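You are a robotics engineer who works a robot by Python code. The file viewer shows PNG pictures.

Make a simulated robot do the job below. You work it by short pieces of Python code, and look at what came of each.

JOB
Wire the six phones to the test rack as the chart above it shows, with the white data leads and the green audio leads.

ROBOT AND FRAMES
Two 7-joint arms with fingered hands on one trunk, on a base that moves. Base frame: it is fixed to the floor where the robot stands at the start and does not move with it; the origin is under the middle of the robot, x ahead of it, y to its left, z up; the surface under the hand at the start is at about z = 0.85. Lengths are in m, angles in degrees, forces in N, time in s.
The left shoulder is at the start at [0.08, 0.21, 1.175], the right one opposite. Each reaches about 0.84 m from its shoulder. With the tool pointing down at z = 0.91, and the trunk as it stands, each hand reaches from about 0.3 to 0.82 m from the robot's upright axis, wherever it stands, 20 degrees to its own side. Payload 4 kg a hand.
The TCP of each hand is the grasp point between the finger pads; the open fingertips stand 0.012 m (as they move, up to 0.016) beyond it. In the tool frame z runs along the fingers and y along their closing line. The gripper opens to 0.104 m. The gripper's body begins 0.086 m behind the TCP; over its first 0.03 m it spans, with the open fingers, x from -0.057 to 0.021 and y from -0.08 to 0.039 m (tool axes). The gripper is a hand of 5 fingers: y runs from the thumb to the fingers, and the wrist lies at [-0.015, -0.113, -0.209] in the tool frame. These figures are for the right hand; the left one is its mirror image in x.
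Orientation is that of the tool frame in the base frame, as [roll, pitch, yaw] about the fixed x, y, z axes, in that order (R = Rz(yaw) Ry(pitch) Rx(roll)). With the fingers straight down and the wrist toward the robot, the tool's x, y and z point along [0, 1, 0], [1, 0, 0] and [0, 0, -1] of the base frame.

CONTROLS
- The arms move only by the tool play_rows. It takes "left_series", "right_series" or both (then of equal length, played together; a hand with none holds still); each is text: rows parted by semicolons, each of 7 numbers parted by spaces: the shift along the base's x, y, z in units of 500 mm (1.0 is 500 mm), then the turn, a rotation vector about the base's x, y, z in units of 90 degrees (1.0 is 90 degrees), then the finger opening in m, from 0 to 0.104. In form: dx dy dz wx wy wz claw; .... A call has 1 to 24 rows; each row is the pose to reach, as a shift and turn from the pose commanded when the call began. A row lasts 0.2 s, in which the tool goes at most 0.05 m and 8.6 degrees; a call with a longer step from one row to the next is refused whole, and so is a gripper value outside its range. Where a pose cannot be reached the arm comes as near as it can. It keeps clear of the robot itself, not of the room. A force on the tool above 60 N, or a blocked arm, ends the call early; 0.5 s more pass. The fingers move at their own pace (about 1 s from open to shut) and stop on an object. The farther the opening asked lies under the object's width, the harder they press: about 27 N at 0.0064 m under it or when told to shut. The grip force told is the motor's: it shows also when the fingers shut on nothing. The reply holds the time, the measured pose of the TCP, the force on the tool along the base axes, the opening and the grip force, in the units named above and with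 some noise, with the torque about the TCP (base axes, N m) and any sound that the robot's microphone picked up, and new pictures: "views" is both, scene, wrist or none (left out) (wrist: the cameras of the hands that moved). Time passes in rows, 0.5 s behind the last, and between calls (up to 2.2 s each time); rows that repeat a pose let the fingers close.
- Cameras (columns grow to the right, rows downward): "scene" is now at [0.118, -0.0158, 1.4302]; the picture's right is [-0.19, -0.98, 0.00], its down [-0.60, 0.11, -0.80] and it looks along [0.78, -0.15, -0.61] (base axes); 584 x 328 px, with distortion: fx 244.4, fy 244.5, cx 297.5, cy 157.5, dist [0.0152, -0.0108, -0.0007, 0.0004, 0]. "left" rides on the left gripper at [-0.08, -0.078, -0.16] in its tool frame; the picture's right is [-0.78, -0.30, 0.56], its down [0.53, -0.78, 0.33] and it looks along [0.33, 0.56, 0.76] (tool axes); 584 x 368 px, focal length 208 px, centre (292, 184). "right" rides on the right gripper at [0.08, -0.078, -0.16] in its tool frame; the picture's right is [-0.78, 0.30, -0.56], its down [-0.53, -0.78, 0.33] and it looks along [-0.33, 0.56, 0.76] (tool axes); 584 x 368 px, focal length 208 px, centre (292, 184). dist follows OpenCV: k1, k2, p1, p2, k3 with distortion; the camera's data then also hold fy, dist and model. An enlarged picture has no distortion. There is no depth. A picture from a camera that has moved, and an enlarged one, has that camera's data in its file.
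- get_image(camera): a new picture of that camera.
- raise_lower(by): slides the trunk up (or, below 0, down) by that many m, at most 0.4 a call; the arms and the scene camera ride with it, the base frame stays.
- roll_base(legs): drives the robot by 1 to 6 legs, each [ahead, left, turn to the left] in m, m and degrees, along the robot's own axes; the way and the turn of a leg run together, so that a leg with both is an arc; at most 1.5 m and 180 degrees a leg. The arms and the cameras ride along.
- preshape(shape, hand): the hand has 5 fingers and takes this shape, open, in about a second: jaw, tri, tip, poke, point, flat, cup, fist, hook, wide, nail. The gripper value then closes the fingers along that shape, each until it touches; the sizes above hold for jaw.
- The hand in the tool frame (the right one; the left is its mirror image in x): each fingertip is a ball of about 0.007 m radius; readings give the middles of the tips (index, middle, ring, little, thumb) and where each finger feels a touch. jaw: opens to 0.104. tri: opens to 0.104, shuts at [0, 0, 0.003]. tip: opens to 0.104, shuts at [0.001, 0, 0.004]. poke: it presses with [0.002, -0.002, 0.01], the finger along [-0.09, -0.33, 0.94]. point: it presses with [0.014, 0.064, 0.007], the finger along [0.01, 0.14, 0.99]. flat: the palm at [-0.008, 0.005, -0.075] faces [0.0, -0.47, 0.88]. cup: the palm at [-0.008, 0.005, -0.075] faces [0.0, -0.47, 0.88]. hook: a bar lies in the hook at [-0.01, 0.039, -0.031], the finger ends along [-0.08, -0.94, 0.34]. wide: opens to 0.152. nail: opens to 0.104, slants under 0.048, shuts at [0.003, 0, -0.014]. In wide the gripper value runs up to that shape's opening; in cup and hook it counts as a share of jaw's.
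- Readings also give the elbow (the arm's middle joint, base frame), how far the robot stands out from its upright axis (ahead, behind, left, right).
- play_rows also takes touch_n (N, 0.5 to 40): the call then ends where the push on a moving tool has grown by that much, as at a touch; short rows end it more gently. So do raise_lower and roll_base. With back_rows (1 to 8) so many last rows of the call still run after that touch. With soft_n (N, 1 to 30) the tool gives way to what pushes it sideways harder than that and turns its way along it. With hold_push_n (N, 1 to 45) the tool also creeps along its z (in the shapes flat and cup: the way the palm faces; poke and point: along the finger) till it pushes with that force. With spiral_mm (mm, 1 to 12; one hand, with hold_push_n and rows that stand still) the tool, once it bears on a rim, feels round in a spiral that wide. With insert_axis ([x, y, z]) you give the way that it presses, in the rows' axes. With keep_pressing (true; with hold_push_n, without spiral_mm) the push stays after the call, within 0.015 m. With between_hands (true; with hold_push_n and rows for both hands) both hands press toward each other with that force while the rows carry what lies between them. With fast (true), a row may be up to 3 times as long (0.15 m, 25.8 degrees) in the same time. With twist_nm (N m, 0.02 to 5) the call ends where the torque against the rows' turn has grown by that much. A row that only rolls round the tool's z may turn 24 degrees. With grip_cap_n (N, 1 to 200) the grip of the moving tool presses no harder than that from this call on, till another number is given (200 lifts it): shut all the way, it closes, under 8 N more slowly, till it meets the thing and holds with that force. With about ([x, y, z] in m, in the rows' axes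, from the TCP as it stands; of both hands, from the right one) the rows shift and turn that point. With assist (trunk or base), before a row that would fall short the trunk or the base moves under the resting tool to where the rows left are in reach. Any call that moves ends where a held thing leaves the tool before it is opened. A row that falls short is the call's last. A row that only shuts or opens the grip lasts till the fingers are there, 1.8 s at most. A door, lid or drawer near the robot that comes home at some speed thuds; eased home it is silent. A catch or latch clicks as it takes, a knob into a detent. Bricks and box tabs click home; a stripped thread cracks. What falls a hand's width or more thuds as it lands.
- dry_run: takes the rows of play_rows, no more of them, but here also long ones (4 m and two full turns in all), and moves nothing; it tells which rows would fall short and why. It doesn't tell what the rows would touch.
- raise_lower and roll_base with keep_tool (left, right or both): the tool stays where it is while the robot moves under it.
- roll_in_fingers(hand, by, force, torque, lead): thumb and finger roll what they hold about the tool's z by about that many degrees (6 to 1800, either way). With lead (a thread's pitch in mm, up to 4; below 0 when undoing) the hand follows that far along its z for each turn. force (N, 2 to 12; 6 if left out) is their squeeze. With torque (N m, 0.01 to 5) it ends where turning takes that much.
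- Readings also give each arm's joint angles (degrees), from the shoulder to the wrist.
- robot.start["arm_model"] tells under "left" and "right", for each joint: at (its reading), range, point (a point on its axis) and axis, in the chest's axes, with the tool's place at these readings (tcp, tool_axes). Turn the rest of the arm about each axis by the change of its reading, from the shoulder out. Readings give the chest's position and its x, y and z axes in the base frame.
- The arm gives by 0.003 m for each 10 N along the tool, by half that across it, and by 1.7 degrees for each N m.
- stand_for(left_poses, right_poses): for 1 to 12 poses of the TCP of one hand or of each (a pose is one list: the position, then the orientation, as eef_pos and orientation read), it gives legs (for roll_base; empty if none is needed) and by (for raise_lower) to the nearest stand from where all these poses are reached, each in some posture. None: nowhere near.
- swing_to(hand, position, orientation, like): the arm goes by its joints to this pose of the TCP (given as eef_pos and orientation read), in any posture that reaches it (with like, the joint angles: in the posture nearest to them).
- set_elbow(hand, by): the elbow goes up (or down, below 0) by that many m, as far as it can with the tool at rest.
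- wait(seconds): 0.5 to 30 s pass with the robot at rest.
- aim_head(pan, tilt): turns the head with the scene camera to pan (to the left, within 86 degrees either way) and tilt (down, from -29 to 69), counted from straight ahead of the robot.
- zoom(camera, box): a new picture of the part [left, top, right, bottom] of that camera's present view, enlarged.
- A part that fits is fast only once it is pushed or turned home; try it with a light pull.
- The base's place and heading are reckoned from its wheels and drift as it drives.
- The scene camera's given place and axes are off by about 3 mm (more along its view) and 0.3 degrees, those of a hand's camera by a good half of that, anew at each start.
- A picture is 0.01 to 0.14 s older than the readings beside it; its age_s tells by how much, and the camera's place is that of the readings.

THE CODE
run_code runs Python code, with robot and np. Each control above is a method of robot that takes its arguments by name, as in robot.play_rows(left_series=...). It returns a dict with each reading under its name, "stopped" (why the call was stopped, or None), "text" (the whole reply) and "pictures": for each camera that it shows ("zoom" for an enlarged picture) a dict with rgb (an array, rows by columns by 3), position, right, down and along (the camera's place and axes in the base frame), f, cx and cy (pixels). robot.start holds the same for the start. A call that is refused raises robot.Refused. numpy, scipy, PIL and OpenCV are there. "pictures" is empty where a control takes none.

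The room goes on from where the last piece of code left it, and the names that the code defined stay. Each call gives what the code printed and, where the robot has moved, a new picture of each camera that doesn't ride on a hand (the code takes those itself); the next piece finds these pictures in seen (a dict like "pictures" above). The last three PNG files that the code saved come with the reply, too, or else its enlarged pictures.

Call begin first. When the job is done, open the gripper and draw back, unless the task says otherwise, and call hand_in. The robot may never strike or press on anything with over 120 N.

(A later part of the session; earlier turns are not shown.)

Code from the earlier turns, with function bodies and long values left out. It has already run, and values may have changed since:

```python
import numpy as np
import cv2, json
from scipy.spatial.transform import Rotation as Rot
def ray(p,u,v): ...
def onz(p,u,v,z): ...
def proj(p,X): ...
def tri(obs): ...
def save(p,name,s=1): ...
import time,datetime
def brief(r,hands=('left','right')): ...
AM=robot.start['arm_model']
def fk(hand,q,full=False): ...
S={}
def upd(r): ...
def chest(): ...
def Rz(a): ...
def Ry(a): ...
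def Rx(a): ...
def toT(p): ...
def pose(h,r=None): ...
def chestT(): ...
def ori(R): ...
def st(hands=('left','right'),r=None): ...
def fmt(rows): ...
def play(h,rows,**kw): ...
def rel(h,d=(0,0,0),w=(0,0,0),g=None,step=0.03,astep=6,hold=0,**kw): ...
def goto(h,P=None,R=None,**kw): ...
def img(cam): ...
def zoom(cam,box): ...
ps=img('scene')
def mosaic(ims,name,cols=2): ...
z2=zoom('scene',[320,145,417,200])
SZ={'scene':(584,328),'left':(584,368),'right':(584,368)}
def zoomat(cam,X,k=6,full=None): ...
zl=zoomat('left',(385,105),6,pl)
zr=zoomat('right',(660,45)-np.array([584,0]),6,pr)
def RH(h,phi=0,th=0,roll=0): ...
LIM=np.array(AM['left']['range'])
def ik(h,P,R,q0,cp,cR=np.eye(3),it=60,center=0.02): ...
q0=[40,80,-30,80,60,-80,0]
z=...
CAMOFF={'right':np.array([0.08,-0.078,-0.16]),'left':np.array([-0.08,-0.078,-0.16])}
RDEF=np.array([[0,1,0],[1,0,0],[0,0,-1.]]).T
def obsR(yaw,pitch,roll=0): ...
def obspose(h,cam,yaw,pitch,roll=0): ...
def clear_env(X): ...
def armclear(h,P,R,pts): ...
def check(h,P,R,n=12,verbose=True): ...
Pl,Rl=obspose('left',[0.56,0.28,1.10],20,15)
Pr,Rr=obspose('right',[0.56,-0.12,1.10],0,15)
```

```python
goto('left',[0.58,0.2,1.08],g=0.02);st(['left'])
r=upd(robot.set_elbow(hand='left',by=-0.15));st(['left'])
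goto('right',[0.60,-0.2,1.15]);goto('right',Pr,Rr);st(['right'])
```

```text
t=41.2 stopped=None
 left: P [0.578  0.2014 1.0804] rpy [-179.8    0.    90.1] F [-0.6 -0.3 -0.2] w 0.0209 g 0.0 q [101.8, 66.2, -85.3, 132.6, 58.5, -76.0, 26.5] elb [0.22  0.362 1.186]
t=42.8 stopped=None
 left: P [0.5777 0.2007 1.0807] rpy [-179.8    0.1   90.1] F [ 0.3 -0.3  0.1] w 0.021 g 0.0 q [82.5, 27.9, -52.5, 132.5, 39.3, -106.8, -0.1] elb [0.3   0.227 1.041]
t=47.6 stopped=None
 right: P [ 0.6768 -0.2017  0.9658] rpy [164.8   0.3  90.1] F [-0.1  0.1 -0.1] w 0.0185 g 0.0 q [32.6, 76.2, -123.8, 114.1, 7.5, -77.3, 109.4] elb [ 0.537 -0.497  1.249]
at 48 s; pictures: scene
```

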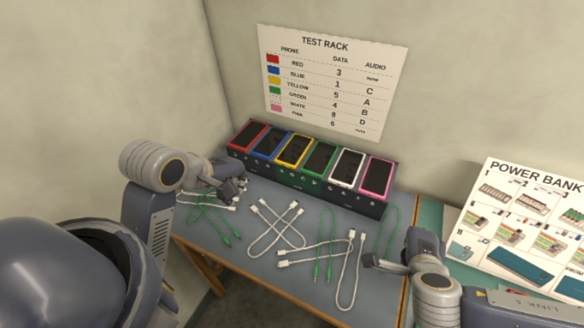

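```python
goto('left',Pl,Rl);st(['left'])
def projN(p,X):
    q=X-p['position'];zz=q@p['along'];x=q@p['right']/zz;y=q@p['down']/zz
    if p.get('dist') is not None:
        k1,k2,p1,p2,k3=p['dist'];r2=x*x+y*y;s=1+k1*r2+k2*r2*r2+k3*r2**3
        x,y=x*s+2*p1*x*y+p2*(r2+2*x*x),y*s+p1*(r2+2*y*y)+2*p2*x*y
    u=x*p['f']+p['cx'];v=y*p.get('fy',p['f'])+p['cy']
    u=np.where(zz>0,u,-1e4)
    return u,v
def rect(p,O,eu,ev,W,H,res):
    # picture of plane; pixel (i,j) at O+eu*i*res+ev*j*res
    i,j=np.meshgrid(np.arange(W),np.arange(H))
    X=np.array(O)+i[...,None]*res*np.array(eu)+j[...,None]*res*np.array(ev)
    u,v=projN(p,X)
    return cv2.remap(p['rgb'],(u-PIXO).astype(np.float32),(v-PIXO).astype(np.float32),cv2.INTER_CUBIC)
PIXO=0.0
pl=img('left');pr=img('right')
mosaic([pl,pr],'a.png')
zl=zoomat('left',[0.81,0.3,0.92],2,pl);zr=zoomat('right',[0.81,0.0,0.92],2,pr)
mosaic([rect(z,[0.81,0.46,0.99],[0,-1,0],[0,0,-1],1240,290,0.0005) for z in(zl,zr)],'b.png',1)
```

```text
t=50.4 stopped=None
 left: P [0.6445 0.3928 0.9668] rpy [165.1   0.1 110. ] F [-0.3 -0.1  0.3] w 0.021 g 0.0 q [87.8, 14.8, -40.3, 99.7, 31.9, -63.3, -25.9] elb [0.287 0.162 1.018]
at 50 s; pictures: scene, a.png, b.png
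```

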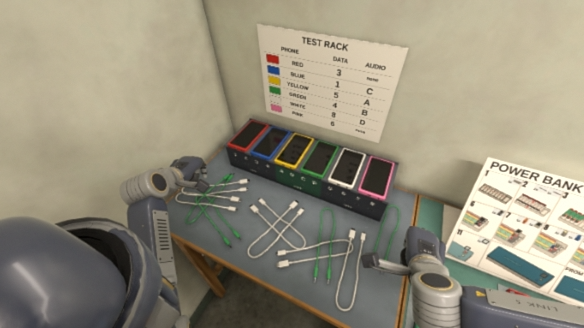

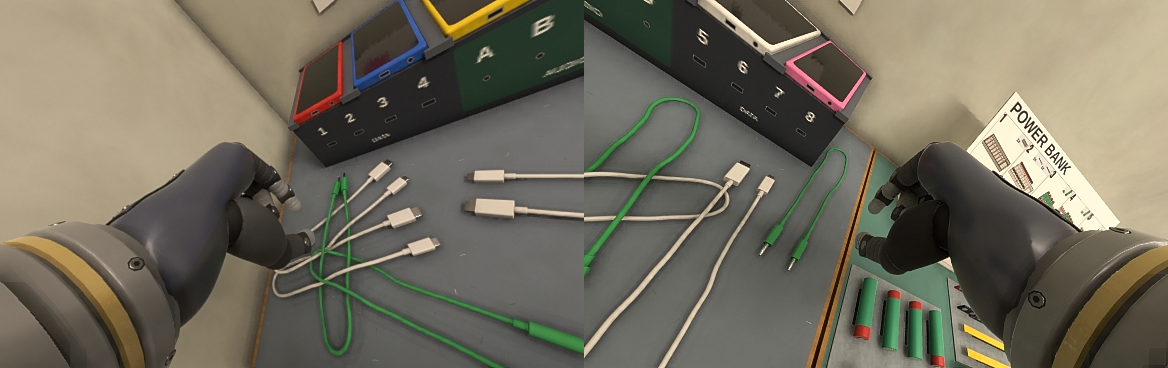

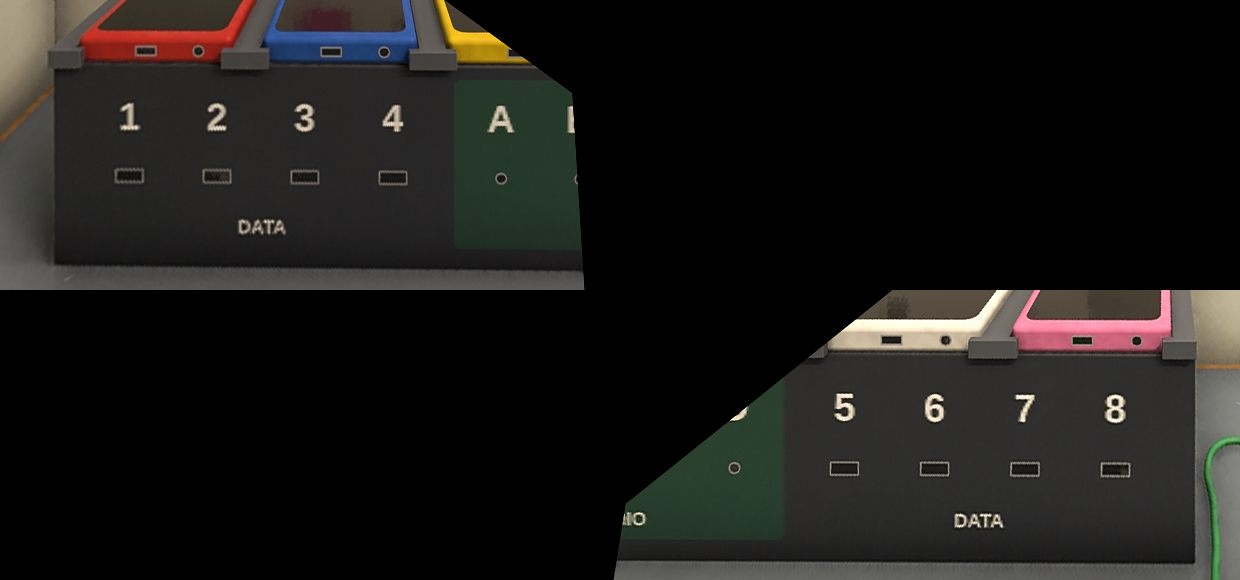

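```python
from scipy.optimize import least_squares
ry=dict(zip('1234ABCD5678',[0.403,0.358,0.313,0.268,0.213,0.173,0.133,0.093,0.038,-0.007,-0.052,-0.097]))
PORT={k:np.array([0.81+0.012*(v+0.1),v,0.9]) for k,v in ry.items()}
for i,c_ in enumerate(['red','blue','yellow','green','white','pink']):
    y=0.394-0.095*i
    PORT[c_+'C']=np.array([0.81+0.012*(y+0.1),y,0.9645]);PORT[c_+'J']=PORT[c_+'C']+[0,-0.027,0]
def ptype(k): return 'A' if k in '12345678' else ('C' if (len(k)>1 and k.endswith('C')) else 'J')
RES=0.0001
def templ(t):
    n=100;j,i=np.mgrid[-n:n+1,-n:n+1]*RES*1000
    if t=='J': d=np.hypot(i,j)-2.3
    else:
        a,b={'A':(6.7,2.95),'C':(4.8,1.9)}[t];d=np.maximum(np.abs(i)-a,np.abs(j)-b)
    T=1/(1+np.exp(-d/0.12));M=((d<0.65)&(d>-1.0)).astype(np.float32)
    return T.astype(np.float32),M
TP={t:templ(t) for t in 'ACJ'}
def findport(z,k,X=None,sr=60):
    X=PORT[k] if X is None else X;n=100+sr
    im=rect(z,X+np.array([0,n*RES,n*RES]),[0,-1,0],[0,0,-1],2*n+1,2*n+1,RES)
    g=im.astype(np.float32).mean(2);T,M=TP[ptype(k)]
    c=np.nan_to_num(cv2.matchTemplate(g,T,cv2.TM_CCOEFF_NORMED,mask=M),nan=0,posinf=0,neginf=0)
    j,i=np.unravel_index(c.argmax(),c.shape)
    Y=X+np.array([0,-(i-sr)*RES,-(j-sr)*RES])
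    im=im.copy();cv2.drawMarker(im,(int(i+100),int(j+100)),(255,0,0),cv2.MARKER_CROSS,20,1)
    return Y,float(c.max()),cv2.resize(im,(146,146),interpolation=cv2.INTER_AREA)
CAMR={'left':np.array([[-0.78,-0.30,0.56],[0.53,-0.78,0.33],[0.33,0.56,0.76]]),'right':np.array([[-0.78,0.30,-0.56],[-0.53,-0.78,0.33],[-0.33,0.56,0.76]])}
def camR(p): return np.array([p['right'],p['down'],p['along']]).T
OBS=[];VIEWS=[]
def survey(cam,name=None,k=5,minc=0.6):
    full=img(cam);W,H=SZ[cam];ims=[];vi=len(VIEWS);VIEWS.append(cam);n=0
    for key,X in PORT.items():
        u,v=proj(full,X);d=X-full['position']
        if d@full['along']<0.05 or not(15<u<W-15 and 15<v<H-15): continue
        if d[0]/np.linalg.norm(d)<0.45 or (cam!='scene' and np.linalg.norm(d)>0.5): continue
        z=zoomat(cam,X,6 if cam=='scene' else k,full)
        Y,c,im=findport(z,key)
        cv2.putText(im,f"{key} {c:.2f}",(2,12),0,0.4,(255,255,0),1);ims.append(im)
        if c>minc:
            q=camR(z).T@(Y-z['position']);OBS.append(dict(v=vi,cam=cam,key=key,xy=q[:2]/q[2],pos=z['position'],R=camR(z),c=c,Y=Y));n+=1
    if name and ims: mosaic(ims,name,8)
    print(cam,'found',n,'of',len(ims));return ims
t0=time.time();a=survey('left');b=survey('right');c_=survey('scene');mosaic(a+b+c_,'a.png',8);print(time.time()-t0)
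for o in OBS: print(o['cam'],o['key'],((o['Y']-PORT[o['key']])*1000).round(1),round(o['c'],2))
```

```text
left found 10 of 10
right found 9 of 9
scene found 0 of 24
28.19488286972046
left 1 [ 0.  -4.6 -2.9] 0.89
left 2 [ 0.  -4.7 -2.8] 0.85
left 3 [ 0.  -4.7 -2.7] 0.87
left 4 [ 0.  -4.6 -2.6] 0.88
left A [ 0.  -4.5 -2.4] 0.92
left B [ 0.  -4.4 -2.4] 0.93
left redC [ 0.  -4.1 -3.4] 0.93
left redJ [ 0.  -4.  -3.5] 0.94
left blueC [ 0.  -4.1 -3.2] 0.94
left blueJ [ 0.  -4.1 -3.3] 0.94
right D [ 0.   1.9 -0.7] 0.92
right 5 [ 0.   0.9 -0.4] 0.93
right 6 [ 0.   0.2 -0.2] 0.93
right 7 [ 0.  -0.3  0. ] 0.91
right 8 [ 0.  -0.8  0.2] 0.89
right whiteC [0.  1.1 0. ] 0.95
right whiteJ [ 0.   0.9 -0.2] 0.92
right pinkC [ 0.  -0.1  0.2] 0.95
right pinkJ [ 0.  -0.4  0.1] 0.94
at 50 s; pictures: a.png
```

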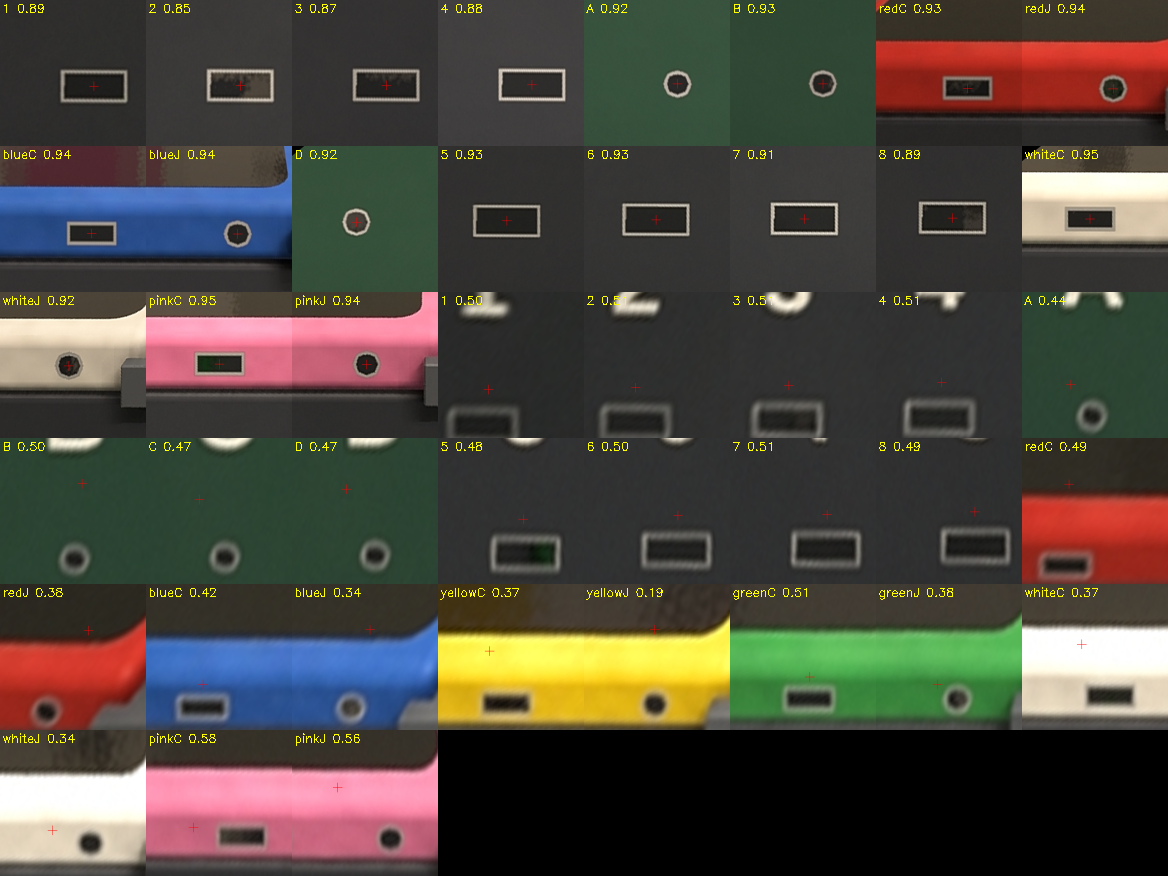

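```python
RV=[([0.56,-0.06,1.07],45,30,0),([0.60,-0.08,1.06],75,30,0),([0.64,0.02,1.2],50,0,0),([0.55,0.10,1.12],45,25,15),([0.58,-0.02,1.10],10,35,-20)]
LV=[([0.56,0.28,1.07],-25,30,0),([0.60,0.26,1.08],-60,25,0),([0.64,0.25,1.2],-35,0,0),([0.55,0.15,1.12],-40,25,-15),([0.58,0.25,1.10],0,35,20)]
for h,V in(('right',RV),('left',LV)):
    for cam,yw,pt,rl in V:
        P,R=obspose(h,cam,yw,pt,rl);print(P,clear_env(P).round(3),end=' ');check(h,P,R)
```

```text
[ 0.7209 -0.0122  0.9704] [0.087] check right err 0.0000 marg 30 clear [0.137 0.096 0.067 0.182] q [ 30.  35. -87.  91.  10. -28.  27.] elb [ 0.44 -0.42  1.07]
[0.7155 0.0418 0.9604] [0.093] check right err 0.0000 marg 26 clear [0.076 0.008 0.063 0.18 ] q [  10.   76. -121.   69.   40.   15.   41.] elb [ 0.58 -0.39  1.25]
[0.7514 0.0283 1.04  ] [0.086] check right err 0.0000 marg 32 clear [0.063 0.044 0.067 0.181] q [ -0.  68. -71.  69.  54. -63.  15.] elb [ 0.57 -0.34  1.19]
[0.6777 0.177  0.9941] [0.132] check right err 0.0000 marg 31 clear [0.117 0.116 0.079 0.193] q [-12.  49. -69.  69.  19. -30.  44.] elb [ 0.52 -0.29  1.11]
[ 0.735  -0.1246  1.044 ] [0.1] check right err 0.0000 marg 31 clear [0.131 0.134 0.066 0.181] q [  4.  19. -58. 101. -49. -74.  46.] elb [ 0.38 -0.34  1.02]
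[0.7275 0.2901 0.9704] [0.08] check left err 0.0000 marg 32 clear [0.158 0.105 0.115 0.19 ] q [ 54.  22.  -6.  78.  66. -78. -74.] elb [0.35 0.17 1.02]
[0.7384 0.1802 0.968 ] [0.07] check left err 0.0000 marg 28 clear [0.163 0.127 0.088 0.2  ] q [ 56.  37. -36.  65.  82. -87. -82.] elb [0.38 0.24 1.06]
[0.7498 0.2708 1.04  ] [0.087] check left err 0.0000 marg 28 clear [0.165 0.136 0.138 0.229] q [ 61.  53. -46.  76.  65. -86. -42.] elb [0.4  0.31 1.12]
[0.6839 0.0844 0.9941] [0.126] check left err 0.0000 marg 28 clear [0.166 0.15  0.146 0.225] q [ 49.  14. -25.  95.  67. -87. -53.] elb [0.33 0.15 1.02]
[0.7144 0.3799 1.044 ] [0.116] check left err 0.0000 marg 33 clear [0.168 0.148 0.135 0.22 ] q [ 46.  11.   1. 102.  41. -48. -56.] elb [0.32 0.12 1.01]
at 50 s; pictures: none, as the robot has not moved
```

```python
print('poster',onz(ps,466,231,0.85),onz(ps,584,288,0.85))
RV[1]=([0.57,-0.03,1.07],65,30,0)
def safe_goto(h,P,R,lim=0.015,**kw):
    w=check(h,P,R,verbose=False)
    if w[0]>0.002 or w[2].min()<lim: print('REFUSED by check',w);raise RuntimeError('check')
    r=goto(h,P,R,**kw);P1,R1=pose(h)
    e=np.linalg.norm(P1-P)
    if e>0.006: print('fell short',e,r['text'][-300:])
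    return r
ims=[]
for cam,yw,pt,rl in RV:
    P,R=obspose('right',cam,yw,pt,rl);safe_goto('right',P,R);ims+=survey('right')
safe_goto('right',*obspose('right',[0.52,-0.15,1.15],20,15));ims+=survey('right');st(['right'])
for cam,yw,pt,rl in LV:
    P,R=obspose('left',cam,yw,pt,rl);safe_goto('left',P,R);ims+=survey('left')
st(['left']);print(len(OBS))
```

```text
poster [ 0.7679 -0.3255  0.85  ] [ 0.7273 -0.55    0.85  ]
right found 14 of 20
right found 13 of 18
right found 14 of 15
right found 9 of 18
right found 9 of 11
right found 12 of 12
t=63.7 stopped=None
 right: P [ 0.6573 -0.1853  1.0166] rpy [165.   -0.1 110.1] F [-0.7  0.2  0. ] w 0.0185 g 0.0 q [63.4, 33.7, -100.1, 123.1, 7.8, -67.7, 33.9] elb [ 0.356 -0.479  1.062]
left found 5 of 22
left found 5 of 19
left found 13 of 15
left found 10 of 17
left found 11 of 11
t=73.8 stopped=None
 left: P [0.7145 0.3807 1.0424] rpy [143.4 -15.9 101.5] F [-0.3  0.9  0.1] w 0.021 g 0.1 q [86.3, 14.4, -45.2, 101.5, 42.9, -42.8, -47.3] elb [0.285 0.161 1.016]
134
at 74 s; pictures: scene, 310_zoom.png, 311_zoom.png, 312_zoom.png
```

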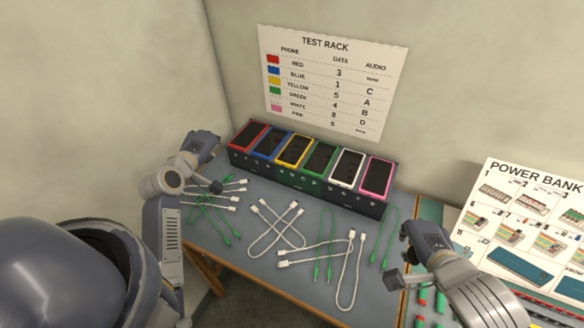

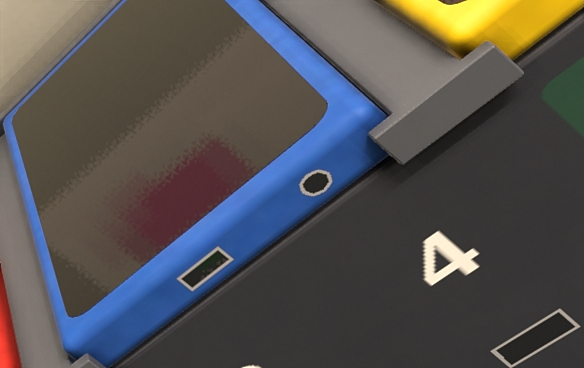

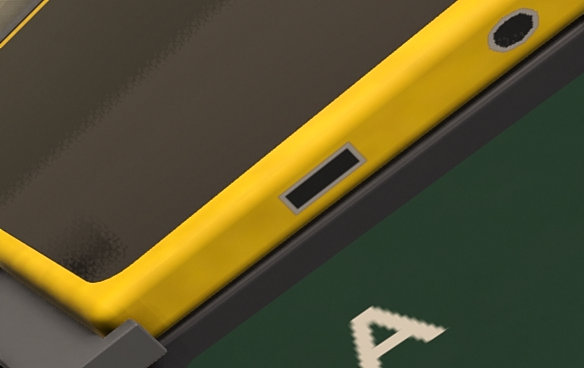

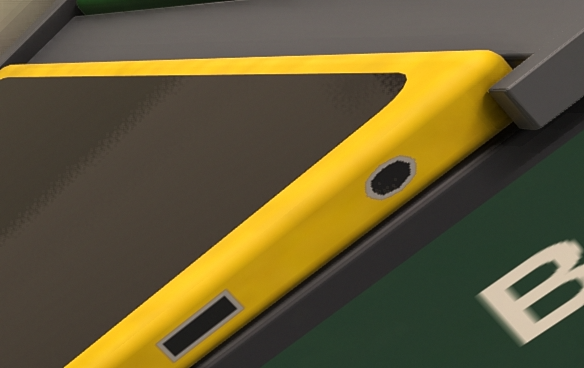

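```python
KEYS=list(PORT.keys());P0_={k:PORT[k].copy() for k in KEYS}
CAL={'left':np.zeros(6),'right':np.zeros(6),'scene':np.zeros(6)}
def ports_of(x):
    x0,yaw,zr,zp,dxp=x[:5];out={}
    for i,k in enumerate(KEYS):
        y=P0_[k][1]+x[5+i];ph=len(k)>1
        out[k]=np.array([x0+yaw*(y-0.15)+(dxp if ph else 0),y,zp if ph else zr])
    return out
def BA(obs,show=True):
    cams=['left','right','scene'];n0=5+len(KEYS);vs=sorted(set(o['v'] for o in obs));vix={v:i for i,v in enumerate(vs)}
    pos=np.array([o['pos'] for o in obs]);Rm=np.array([o['R'] for o in obs]);xy=np.array([o['xy'] for o in obs])
    ci=np.array([cams.index(o['cam']) for o in obs]);vi=np.array([vix[o['v']] for o in obs]);ki=[o['key'] for o in obs]
    def res(x,raw=False):
        Pp=ports_of(x);X=np.array([Pp[k] for k in ki]);cal=x[n0:n0+18].reshape(3,6)[ci]+x[n0+18:].reshape(-1,6)[vi]
        q=np.einsum('nij,ni->nj',Rm,X-pos)-cal[:,:3];q=Rot.from_rotvec(-cal[:,3:]).apply(q)
        e=(q[:,:2]/q[:,2:]-xy)*q[:,2:]*1000
        if raw: return e
        pr=x[n0:n0+18].reshape(3,6)/np.array([[.002]*3+[.004]*3]*2+[[.004]*3+[.006]*3])
        pv=x[n0+18:].reshape(-1,6)/np.array([.0002]*3+[.0005]*3)
        return np.r_[e.ravel()/0.35,pr.ravel(),pv.ravel(),x[5:n0]/0.01]
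    x=np.r_[0.812,0.01,0.9,0.9645,0,np.zeros(len(KEYS)+18+6*len(vs))]
    s=least_squares(res,x,loss='soft_l1',x_scale=0.001);x=s.x;e=np.linalg.norm(res(x,True),axis=1)
    cov=np.linalg.inv(s.jac.T@s.jac);sd=np.sqrt(np.diag(cov))
    if show:
        print('rack',x[:5],'sd',sd[:5],'yaw deg',np.degrees(x[1]));print('res mm median',np.median(e),'n>1',(e>1).sum())
        for i,c in enumerate(cams): print(c,x[n0+6*i:n0+6*i+6]*1000,'sd',sd[n0+6*i:n0+6*i+6]*1000)
        print('view offs rms',x[n0+18:].reshape(-1,6).std(0)*1000)
    return ports_of(x),{c:x[n0+6*i:n0+6*i+6] for i,c in enumerate(cams)},e
Pn,Cn,e=BA(OBS)
for o,ei in zip(OBS,e):
    if ei>0.8: print(o['v'],o['cam'],o['key'],round(o['c'],2),ei.round(2))
good=[o for o,ei in zip(OBS,e) if ei<1.2]
Pn,Cn,e=BA(good)
for k in KEYS: print(k,Pn[k],sum(o['key']==k for o in good))
save(np.zeros((8,8,3),np.uint8),'a.png')
```

```text
rack [0.8115 0.0107 0.898  0.962  0.0002] sd [0.0005 0.0011 0.0005 0.0005 0.0002] yaw deg 0.6124463060268095
res mm median 0.1243688552724567 n>1 0
left [-0.8742  0.1513 -0.7346 -0.6886  1.5109  2.5808] sd [0.5341 0.5884 0.3418 1.3723 1.5702 0.8637]
right [ 0.3865  1.29    4.6053 -4.0502 -0.4862  2.9515] sd [0.4946 0.5376 0.3672 1.0994 1.2083 0.8136]
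scene [ 0. -0. -0. -0. -0. -0.] sd [4. 4. 4. 6. 6. 6.]
view offs rms [0.4343 0.3322 0.101  0.3092 0.3703 0.2052]
rack [0.8115 0.0107 0.898  0.962  0.0002] sd [0.0005 0.0011 0.0005 0.0005 0.0002] yaw deg 0.6124463060268095
res mm median 0.1243688552724567 n>1 0
left [-0.8742  0.1513 -0.7346 -0.6886  1.5109  2.5808] sd [0.5341 0.5884 0.3418 1.3723 1.5702 0.8637]
right [ 0.3865  1.29    4.6053 -4.0502 -0.4862  2.9515] sd [0.4946 0.5376 0.3672 1.0994 1.2083 0.8136]
scene [ 0. -0. -0. -0. -0. -0.] sd [4. 4. 4. 6. 6. 6.]
view offs rms [0.4343 0.3322 0.101  0.3092 0.3703 0.2052]
1 [0.8141 0.3982 0.898 ] 5
2 [0.8137 0.3532 0.898 ] 5
3 [0.8132 0.3082 0.898 ] 5
4 [0.8127 0.2635 0.898 ] 7
A [0.8121 0.2087 0.898 ] 6
B [0.8117 0.1688 0.898 ] 5
C [0.8113 0.1288 0.898 ] 7
D [0.8108 0.0889 0.898 ] 5
5 [0.8102 0.0339 0.898 ] 7
6 [ 0.8098 -0.0112  0.898 ] 6
7 [ 0.8093 -0.0562  0.898 ] 5
8 [ 0.8088 -0.1011  0.898 ] 6
redC [0.8142 0.3896 0.962 ] 4
redJ [0.8139 0.3626 0.962 ] 5
blueC [0.8132 0.2948 0.962 ] 7
blueJ [0.8129 0.2678 0.962 ] 5
yellowC [0.8122 0.2001 0.962 ] 6
yellowJ [0.8119 0.1733 0.962 ] 4
greenC [0.8112 0.1054 0.962 ] 6
greenJ [0.8109 0.0783 0.962 ] 5
whiteC [0.8102 0.0103 0.962 ] 6
whiteJ [ 0.8099 -0.0167  0.962 ] 5
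pinkC [ 0.8091 -0.0847  0.962 ] 7
pinkJ [ 0.8088 -0.1117  0.962 ] 5
at 74 s; pictures: a.png
```

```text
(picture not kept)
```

```python
PORT.update(Pn);YAWR=-0.61
_=survey.__defaults__
findport.__defaults__=(None,130)
survey('scene');findport.__defaults__=(None,60)
Pn,Cn,e=BA(OBS);print(np.round(e[-24:],1));PORT.update(Pn);CAL.update(Cn)
def calib(p,cam):
    R=camR(p);q=dict(p);q['position']=p['position']+R@CAL[cam][:3];R2=R@Rot.from_rotvec(CAL[cam][3:]).as_matrix()
    q['right'],q['down'],q['along']=R2.T;q['raw']=(p['position'],R);q['cam']=cam;return q
def img(cam): return calib(toT(robot.get_image(camera=cam)['pictures'][cam]),cam)
def zoom(cam,box): return calib(toT(robot.zoom(camera=cam,box=[float(b) for b in box])['pictures']['zoom']),cam)
def topview(p,x0=0.47,x1=0.85,y0=-0.25,y1=0.52,res=0.00065,z=0.854,grid=0.05):
    W=int((y1-y0)/res);H=int((x1-x0)/res)
    ps_=p if isinstance(p,list) else [p];im=np.zeros((H,W,3),np.uint8)
    for q in ps_:
        a=rect(q,[x1,y1,z],[0,-1,0],[-1,0,0],W,H,res);ok=rect(dict(q,rgb=np.full_like(q['rgb'],255)),[x1,y1,z],[0,-1,0],[-1,0,0],W,H,res)[...,0]>254
        im[ok]=a[ok]
    if grid:
        for y in np.arange(np.ceil(y0/grid),y1/grid)*grid:
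            u=int((y1-y)/res);cv2.line(im,(u,0),(u,6),(255,255,0),1);cv2.putText(im,f'{y:.2f}',(u-14,18),0,0.38,(255,255,0),1)
            for x in np.arange(np.ceil(x0/grid),x1/grid)*grid: cv2.drawMarker(im,(u,int((x1-x)/res)),(255,200,0),cv2.MARKER_CROSS,4,1)
        for x in np.arange(np.ceil(x0/grid),x1/grid)*grid:
            v=int((x1-x)/res);cv2.putText(im,f'{x:.2f}',(2,v+4),0,0.38,(255,255,0),1)
    return im
def overview(name='ov.png'):
    f=img('scene');zs=[zoomat('scene',[0.66,y,0.86],3,f) for y in(0.38,0.14,-0.1)]
    im=topview([f]+zs);save(im,name);return zs
ov=overview()
fr=img('right')
zA=zoomat('right',[0.745,-0.055,0.855],6,fr)
mosaic([fr,zA],'a.png')
```

```text
scene found 24 of 24
rack [0.8115 0.0107 0.8979 0.9619 0.0001] sd [0.0005 0.0011 0.0005 0.0005 0.0002] yaw deg 0.6134587769012926
res mm median 0.12001417072402135 n>1 0
left [-0.9795  0.2676 -0.7593 -0.4793  1.6938  2.5181] sd [0.526  0.5816 0.3426 1.3557 1.5362 0.8584]
right [ 0.317   1.3032  4.6318 -3.99   -0.3289  2.8726] sd [0.4921 0.5357 0.3648 1.1038 1.1913 0.8111]
scene [-0.6212 -3.6798 10.0812 -1.837   4.2087  5.0841] sd [1.7739 2.1498 0.8706 2.6345 2.1875 1.3365]
view offs rms [0.4091 0.3206 0.1142 0.3011 0.3595 0.1982]
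[0.1 0.1 0.1 0.1 0.1 0.3 0.2 0.  0.1 0.1 0.1 0.1 0.1 0.1 0.2 0.2 0.  0.1 0.1 0.  0.1 0.2 0.  0.2]
at 74 s; pictures: ov.png, a.png
```

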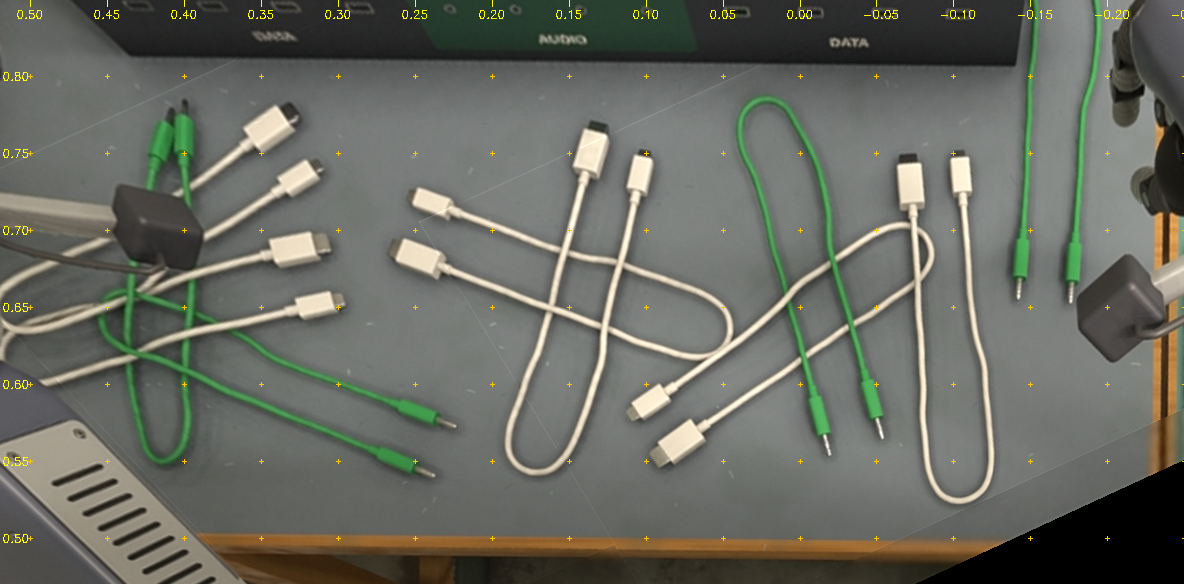

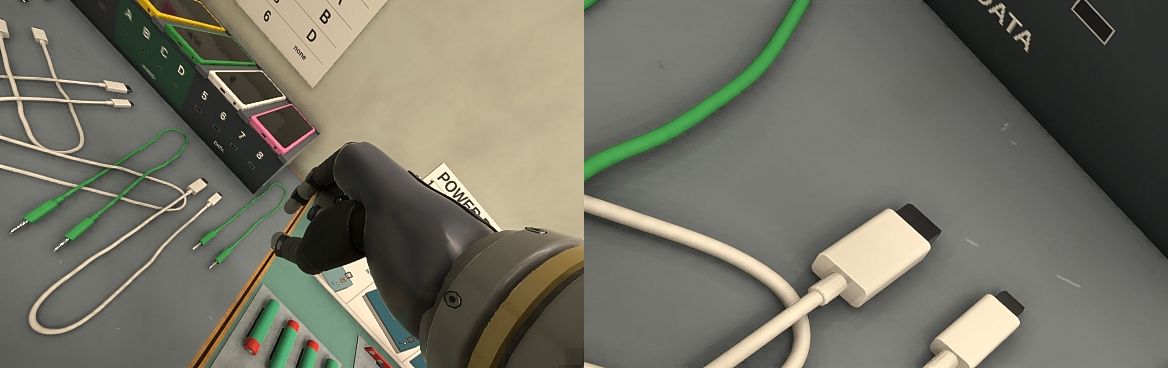

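```python
XA=np.array([0.731,-0.071,0.854]);XC=np.array([0.737,-0.105,0.854]);XJ=np.array([0.675,-0.143,0.854])
safe_goto('right',*obspose('right',[0.66,-0.13,1.06],35,0))
f=img('right');v1=[zoomat('right',X,6,f) for X in(XA,XC,XJ)]
safe_goto('right',*obspose('right',[0.56,-0.08,1.0],0,35))
f=img('right');v2=[zoomat('right',X,6,f) for X in(XA,XC,XJ)]
mosaic([v1[0],v2[0],v1[1],v2[1],v1[2],v2[2]],'a.png');st(['right'])
```

```text
REFUSED by check [np.float64(4.610469291586069e-16), np.float64(27.37480615735616), array([ 0.156, -0.011, -0.001,  0.116])]
Traceback (most recent call last):
  File "code20", line 3, in <module>
    safe_goto('right',*obspose('right',[0.66,-0.13,1.06],35,0))
    ~~~~~~~~~^^^^^^^^^^^^^^^^^^^^^^^^^^^^^^^^^^^^^^^^^^^^^^^^^^
  File "code17", line 6, in safe_goto
    if w[0]>0.002 or w[2].min()<lim: print('REFUSED by check',w);raise RuntimeError('check')
                                                                 ^^^^^^^^^^^^^^^^^^^^^^^^^^^
RuntimeError: check
at 74 s; pictures: none, as the robot has not moved
```

```python
f=img('scene');p0=calib(toT(robot.start['pictures']['scene']),'scene');psc=calib(ps,'scene')
print('TL',tri([(f,487,157),(psc,528,107),(p0,438,93)]))
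print('BL',tri([(f,442,253),(psc,466,231),(p0,424,185)]))
z=zoom('scene',[400,130,584,300]);save(z,'a.png')
```

```text
TL (array([ 0.9236, -0.3237,  1.1132]), [0.0027773387619174526, 0.001860315169391797, 0.001404869528642609])
BL (array([ 0.7869, -0.3285,  0.8377]), [0.004030455489339242, 0.006003970032938538, 0.0021271198977253687])
at 74 s; pictures: a.png
```

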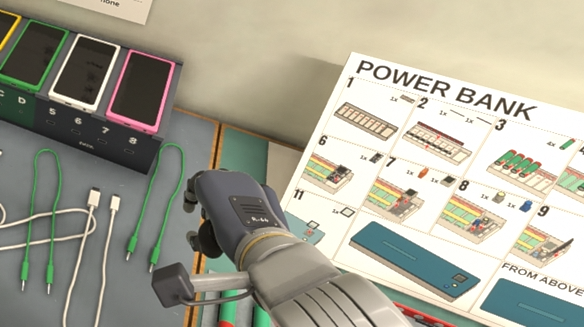

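```python
def clear_env(X):
    X=np.atleast_2d(X)
    def box(lo,hi):
        d=np.maximum(np.maximum(np.array(lo)-X,X-np.array(hi)),0);return np.linalg.norm(d,axis=1)
    return np.min([box([0.485,-2,0.78],[1.1,0.55,0.85]),box([0.485,-2,0.85],[1.1,-0.25,0.89]),box([0.806,-0.145,0.85],[1.1,0.44,0.97]),0.55-X[:,1],0.97-X[:,0],
      box([0.72,-0.8,0.85],[1.0,-0.32,0.95]),box([0.77,-0.8,0.95],[1.0,-0.32,1.04]),box([0.82,-0.8,1.04],[1.0,-0.32,1.13])],axis=0)
safe_goto('right',*obspose('right',[0.65,-0.12,1.065],30,0))
f=img('right');v1=[zoomat('right',X,6,f) for X in(XA,XC,XJ)]
safe_goto('right',*obspose('right',[0.56,-0.08,1.02],0,25))
f=img('right');v2=[zoomat('right',X,6,f) for X in(XA,XC,XJ)]
mosaic([v1[0],v2[0],v1[1],v2[1],v1[2],v2[2]],'a.png');st(['right'])
```

```text
t=78.3 stopped=None
 right: P [ 0.6993 -0.1592  0.9086] rpy [154.8   0.2  89.9] F [ 0.4  0.1 -0.6] w 0.0185 g 0.0 q [66.1, 13.9, -114.0, 97.7, -41.4, -55.9, 66.1] elb [ 0.314 -0.405  1.021]
at 78 s; pictures: scene, a.png
```

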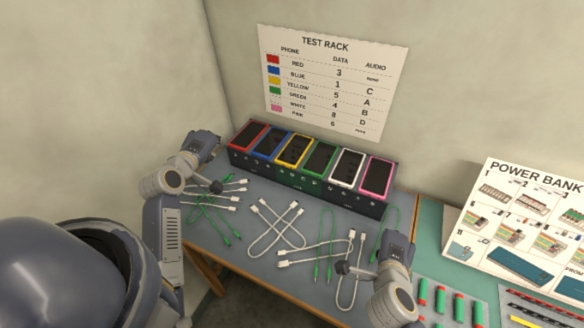

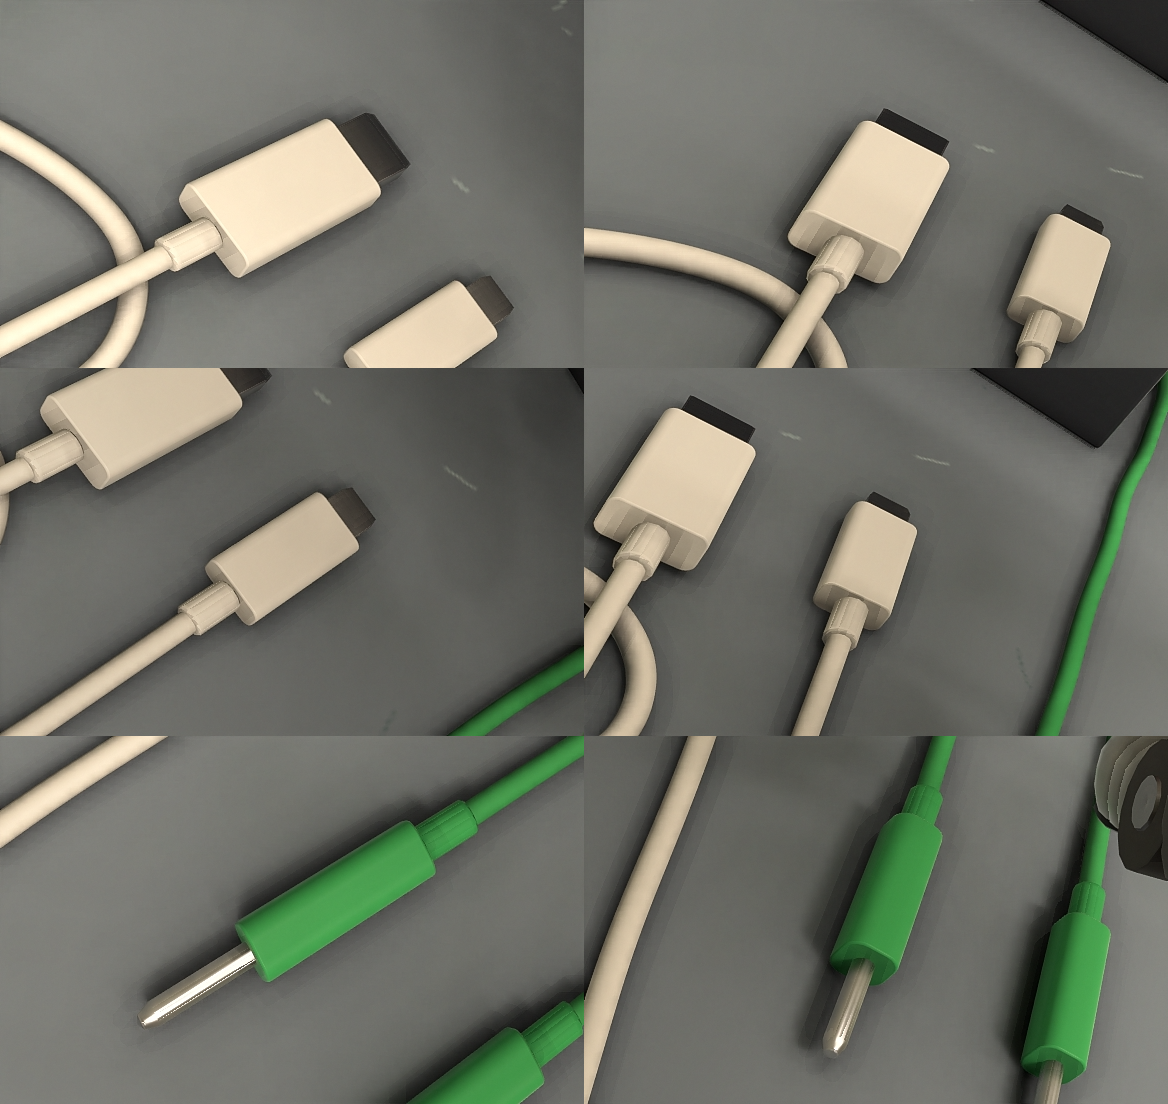

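```python
DIM={'A':dict(L=0.028,w=0.016,t=0.008,rc=0.002,ls=0.009,ws=0.012,ts=0.0045,lr=0.008,rr=0.0027),
     'C':dict(L=0.024,w=0.012,t=0.0075,rc=0.002,ls=0.007,ws=0.0083,ts=0.0026,lr=0.008,rr=0.0027),
     'J':dict(L=0.026,w=0.009,t=0.009,rc=0.0025,ls=0.014,ws=0.0035,ts=0.0035,lr=0.008,rr=0.0027)}
def rr_(w,t,rc,n=4):
    out=[]
    for k,(sy,sz) in enumerate([(1,1),(-1,1),(-1,-1),(1,-1)]):
        for a in np.linspace(0,np.pi/2,n)+k*np.pi/2: out.append([sy*(w/2-rc)+rc*np.cos(a),sz*(t/2-rc)+rc*np.sin(a)])
    return np.array(out)
def ext(c,x): return np.c_[np.full(len(c),x),c]
def parts(t,D=None):
    D=D or DIM[t];b=rr_(D['w'],D['t'],D['rc']);rl=rr_(2*D['rr'],2*D['rr'],D['rr']*0.999)
    if t=='J': s=rr_(D['ws'],D['ws'],D['ws']*0.499);sh=np.r_[ext(s,0),ext(s,D['ls']-0.002),ext(s*0.4,D['ls'])]
    else: s=rr_(D['ws'],D['ts'],0.0001,2);sh=np.r_[ext(s,0),ext(s,D['ls']-0.001),ext(s*[1-0.0012/D['ws'],1-0.0012/D['ts']],D['ls'])]
    return [np.r_[ext(b,0),ext(b,-D['L'])],sh,np.r_[ext(rl,-D['L']),ext(rl,-D['L']-D['lr'])]]
def pj(p,X): return np.stack(projN(p,X),-1)
from scipy.ndimage import map_coordinates,gaussian_filter
def chan(p,t):
    key='_ch'+('J' if t=='J' else 'W')
    if key not in p:
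        a=p['rgb'].astype(np.float32);g=a.mean(2)
        b=(a[...,1]-(a[...,0]+a[...,2])/2)/(a[...,1]+25)*250 if t=='J' else g
        p[key]=(gaussian_filter(b,0.8),gaussian_filter(g,0.8))
    return p[key]
def inside(hull,U,m=0): return np.array([cv2.pointPolygonTest(hull.astype(np.float32),(float(u),float(v)),True)>-m for u,v in U])
def edgepts(p,t,P,R,D,sr_mm,occ=None):
    pa=parts(t,D);UV=[pj(p,P+v@R.T) for v in pa];HI=[cv2.convexHull(u.astype(np.float32),returnPoints=False).ravel() for u in UV]
    cl=R.T@(p['position']-P);dist=(P-p['position'])@p['along'];ppm=p['f']/dist/1000;out=[];H,W=p['rgb'].shape[:2]
    sr=max(3,int(sr_mm*ppm));ss=np.arange(-sr,sr+0.1,0.5)
    for k in(0,1):
        hi=HI[k];cen=UV[k][hi].mean(0);cand=[]
        for a,b in zip(hi,np.roll(hi,-1)):
            e=UV[k][b]-UV[k][a];l=np.linalg.norm(e)
            if l<0.5*ppm: continue
            n=np.array([e[1],-e[0]])/l
            if n@(UV[k][a]-cen)<0:n=-n
            m=max(1,int(l/ppm/0.8))
            for s in(np.arange(m)+0.5)/m: cand.append((a,b,s,UV[k][a]+s*e,n))
        if not cand: continue
        U=np.array([c[3] for c in cand]);ok=(U[:,0]>3)&(U[:,0]<W-3)&(U[:,1]>3)&(U[:,1]<H-3)
        if k==0:
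            ok&=~inside(UV[2][HI[2]],U,0.7*ppm)
            if cl[0]>0: ok&=~inside(UV[1][HI[1]],U,0.5*ppm)
        else: ok&=~inside(UV[0][HI[0]],U,0.7*ppm)
        if occ is not None:
            X=P+np.array([pa[k][c[0]]*(1-c[2])+pa[k][c[1]]*c[2] for c in cand])@R.T
            ok&=~occluded(p['position'],X,occ)
        ch=chan(p,t)[k]
        for c,o in zip(cand,ok):
            if not o: continue
            pts=c[3]+ss[:,None]*c[4];v=map_coordinates(ch,[pts[:,1],pts[:,0]],order=1,mode='nearest');g=-np.gradient(v)*2
            if k==1: g=np.abs(g)
            sc=g*np.exp(-0.5*(ss/(sr*1.0))**2);j=sc.argmax()
            if g[j]<(4 if k==0 else 2.5) or j in(0,len(ss)-1): continue
            out.append((k,c[0],c[1],c[2],c[4],pts[j],ppm,1.0 if k==0 else 0.6))
    return out
def occluded(C,X,occ):
    d=X-C;L=np.linalg.norm(d,axis=1);d=d/L[:,None];o=np.zeros(len(X),bool)
    for c,r in occ:
        s=d@(c-C);m=np.linalg.norm(C+d*s[:,None]-c,axis=1)
        o|=(m<r)&(s<L+0.002)
    return o
def fitplug(views,t,P,R,free=(),sched=(3,2,1.2,0.7,0.5),prior=(0.01,0.01,0.01,20,20,20),occ=None,verbose=True):
    D=dict(DIM[t]);P=np.array(P,float);P00,R00=P.copy(),R.copy();pr=np.r_[prior[:3],np.radians(prior[3:])]
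    for sr in sched:
        E=[edgepts(p,t,P,R,D,sr,occ) for p in views]
        pk=[(p,np.array([e[0] for e in Ei]),np.array([e[1] for e in Ei]),np.array([e[2] for e in Ei]),np.array([e[3] for e in Ei]),np.array([e[4] for e in Ei]),np.array([e[5] for e in Ei]),np.array([e[7]/e[6] for e in Ei])) for p,Ei in zip(views,E) if Ei]
        def un(x):
            D2=dict(D);D2.update({k:D[k]+x[6+i] for i,k in enumerate(free)})
            return P+R@x[:3],R@Rot.from_rotvec(x[3:6]).as_matrix(),D2
        def res(x):
            P2,R2,D2=un(x);pa=parts(t,D2);V=np.r_[pa[0],pa[1]];o=[]
            for p,k,a,b,s,n,u,w in pk:
                X=V[a+k*len(pa[0])]*(1-s[:,None])+V[b+k*len(pa[0])]*s[:,None]
                o.append(((pj(p,P2+X@R2.T)-u)*n).sum(1)*w/0.15)
            o.append(np.r_[R00.T@(P2-P00),Rot.from_matrix(R00.T@R2).as_rotvec()]/pr);o.append(x[6:]/0.002)
            return np.concatenate(o)
        s=least_squares(res,np.zeros(6+len(free)),loss='cauchy',f_scale=max(1.0,sr*1.3),x_scale=np.r_[[.001]*3,[.03]*3,[.001]*len(free)],diff_step=None)
        P,R,D=un(s.x)
    r=np.abs(res(s.x)[:-6-len(free)])*0.15;sd=np.sqrt(np.diag(np.linalg.inv(s.jac.T@s.jac)))*2
    if verbose: print(f"fit {t}: P {P} rpy {Rot.from_matrix(R).as_euler('xyz',degrees=True).round(1)} n {[len(e) for e in E]} med {np.median(r):.2f} in {np.mean(r<0.25):.2f} sd {(sd[:3]*1000).round(2)} {np.degrees(sd[3:6]).round(1)}",{k:round(D[k]*1000,2) for k in free} or '')
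    return dict(P=P,R=R,D=D,E=E,t=t,sd=sd,inl=float(np.mean(r<0.25)),nin=int(np.sum(r<0.25)))
def overlay(p,t,P,R,D=None,E=None,ports=()):
    im=p['rgb'].copy()
    for v,c in zip(parts(t,D),[(255,0,0),(0,200,255),(255,0,255)]):
        h=cv2.convexHull(pj(p,P+v@R.T).astype(np.float32))[:,0]
        cv2.polylines(im,[np.round(h*16).astype(np.int32)],True,c,1,cv2.LINE_AA,4)
    for e in E or []: cv2.circle(im,tuple(np.round(e[5]).astype(int).tolist()),1,(255,255,0),-1)
    for k in ports: cv2.drawMarker(im,tuple(np.round(proj(p,PORT[k])).astype(int).tolist()),(255,0,0),cv2.MARKER_CROSS,10,1)
    return im
def showfit(views,F,name='a.png',cols=2,ports=()): mosaic([overlay(p,F['t'],F['P'],F['R'],F['D'],e,ports) for p,e in zip(views,F['E'])],name,cols)
ims=[]
for i,(t,P,yaw) in enumerate([('A',[0.742,-0.0705,0.854],4),('C',[0.746,-0.104,0.854],3),('J',[0.668,-0.142,0.8545],176)]):
    vs=[v1[i],v2[i]];F=fitplug(vs,t,P,Rz(yaw),sched=(5,4,3,2));F=fitplug(vs,t,F['P'],F['R'],free=('L','w','t','rc','ls','ws')+(('ts',) if t!='J' else ()),sched=(3,2,1.2,0.7,0.5))
    ims+=[overlay(p,t,F['P'],F['R'],F['D'],e) for p,e in zip(vs,F['E'])]
mosaic(ims,'a.png')
```

```text
fit A: P [ 0.7423 -0.0707  0.8515] rpy [0.7 7.5 5.3] n [134, 110] med 0.10 in 0.90 sd [0.13 0.05 0.13] [0.7 0.3 0.2] 
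fit A: P [ 0.7421 -0.0707  0.8514] rpy [0.8 4.9 5.1] n [130, 110] med 0.05 in 1.00 sd [0.16 0.07 0.3 ] [0.8 1.1 0.2] {'L': np.float64(25.85), 'w': np.float64(16.11), 't': np.float64(8.93), 'rc': np.float64(1.88), 'ls': np.float64(9.21), 'ws': np.float64(12.16), 'ts': np.float64(3.87)}
fit C: P [ 0.7475 -0.1039  0.8501] rpy [-2.5  8.2  4.8] n [99, 78] med 0.22 in 0.62 sd [0.2  0.07 0.21] [1.5 0.6 0.3] 
fit C: P [ 0.7473 -0.1039  0.8507] rpy [-0.3  2.1  5. ] n [95, 84] med 0.07 in 0.94 sd [0.17 0.07 0.36] [1.4 1.5 0.3] {'L': np.float64(21.83), 'w': np.float64(12.5), 't': np.float64(7.44), 'rc': np.float64(1.68), 'ls': np.float64(6.62), 'ws': np.float64(8.29), 'ts': np.float64(-0.62)}
fit J: P [ 0.6693 -0.1435  0.8525] rpy [  1.4  -4.1 174.8] n [117, 86] med 0.10 in 0.70 sd [0.14 0.08 0.3 ] [1.  1.4 0.3] 
fit J: P [ 0.6694 -0.1437  0.8528] rpy [  3.1  -3.4 175.8] n [114, 88] med 0.04 in 1.00 sd [0.17 0.05 0.34] [2.8 1.5 0.2] {'L': np.float64(23.61), 'w': np.float64(8.97), 't': np.float64(10.15), 'rc': np.float64(2.67), 'ls': np.float64(14.54), 'ws': np.float64(0.97)}
at 78 s; pictures: a.png
```

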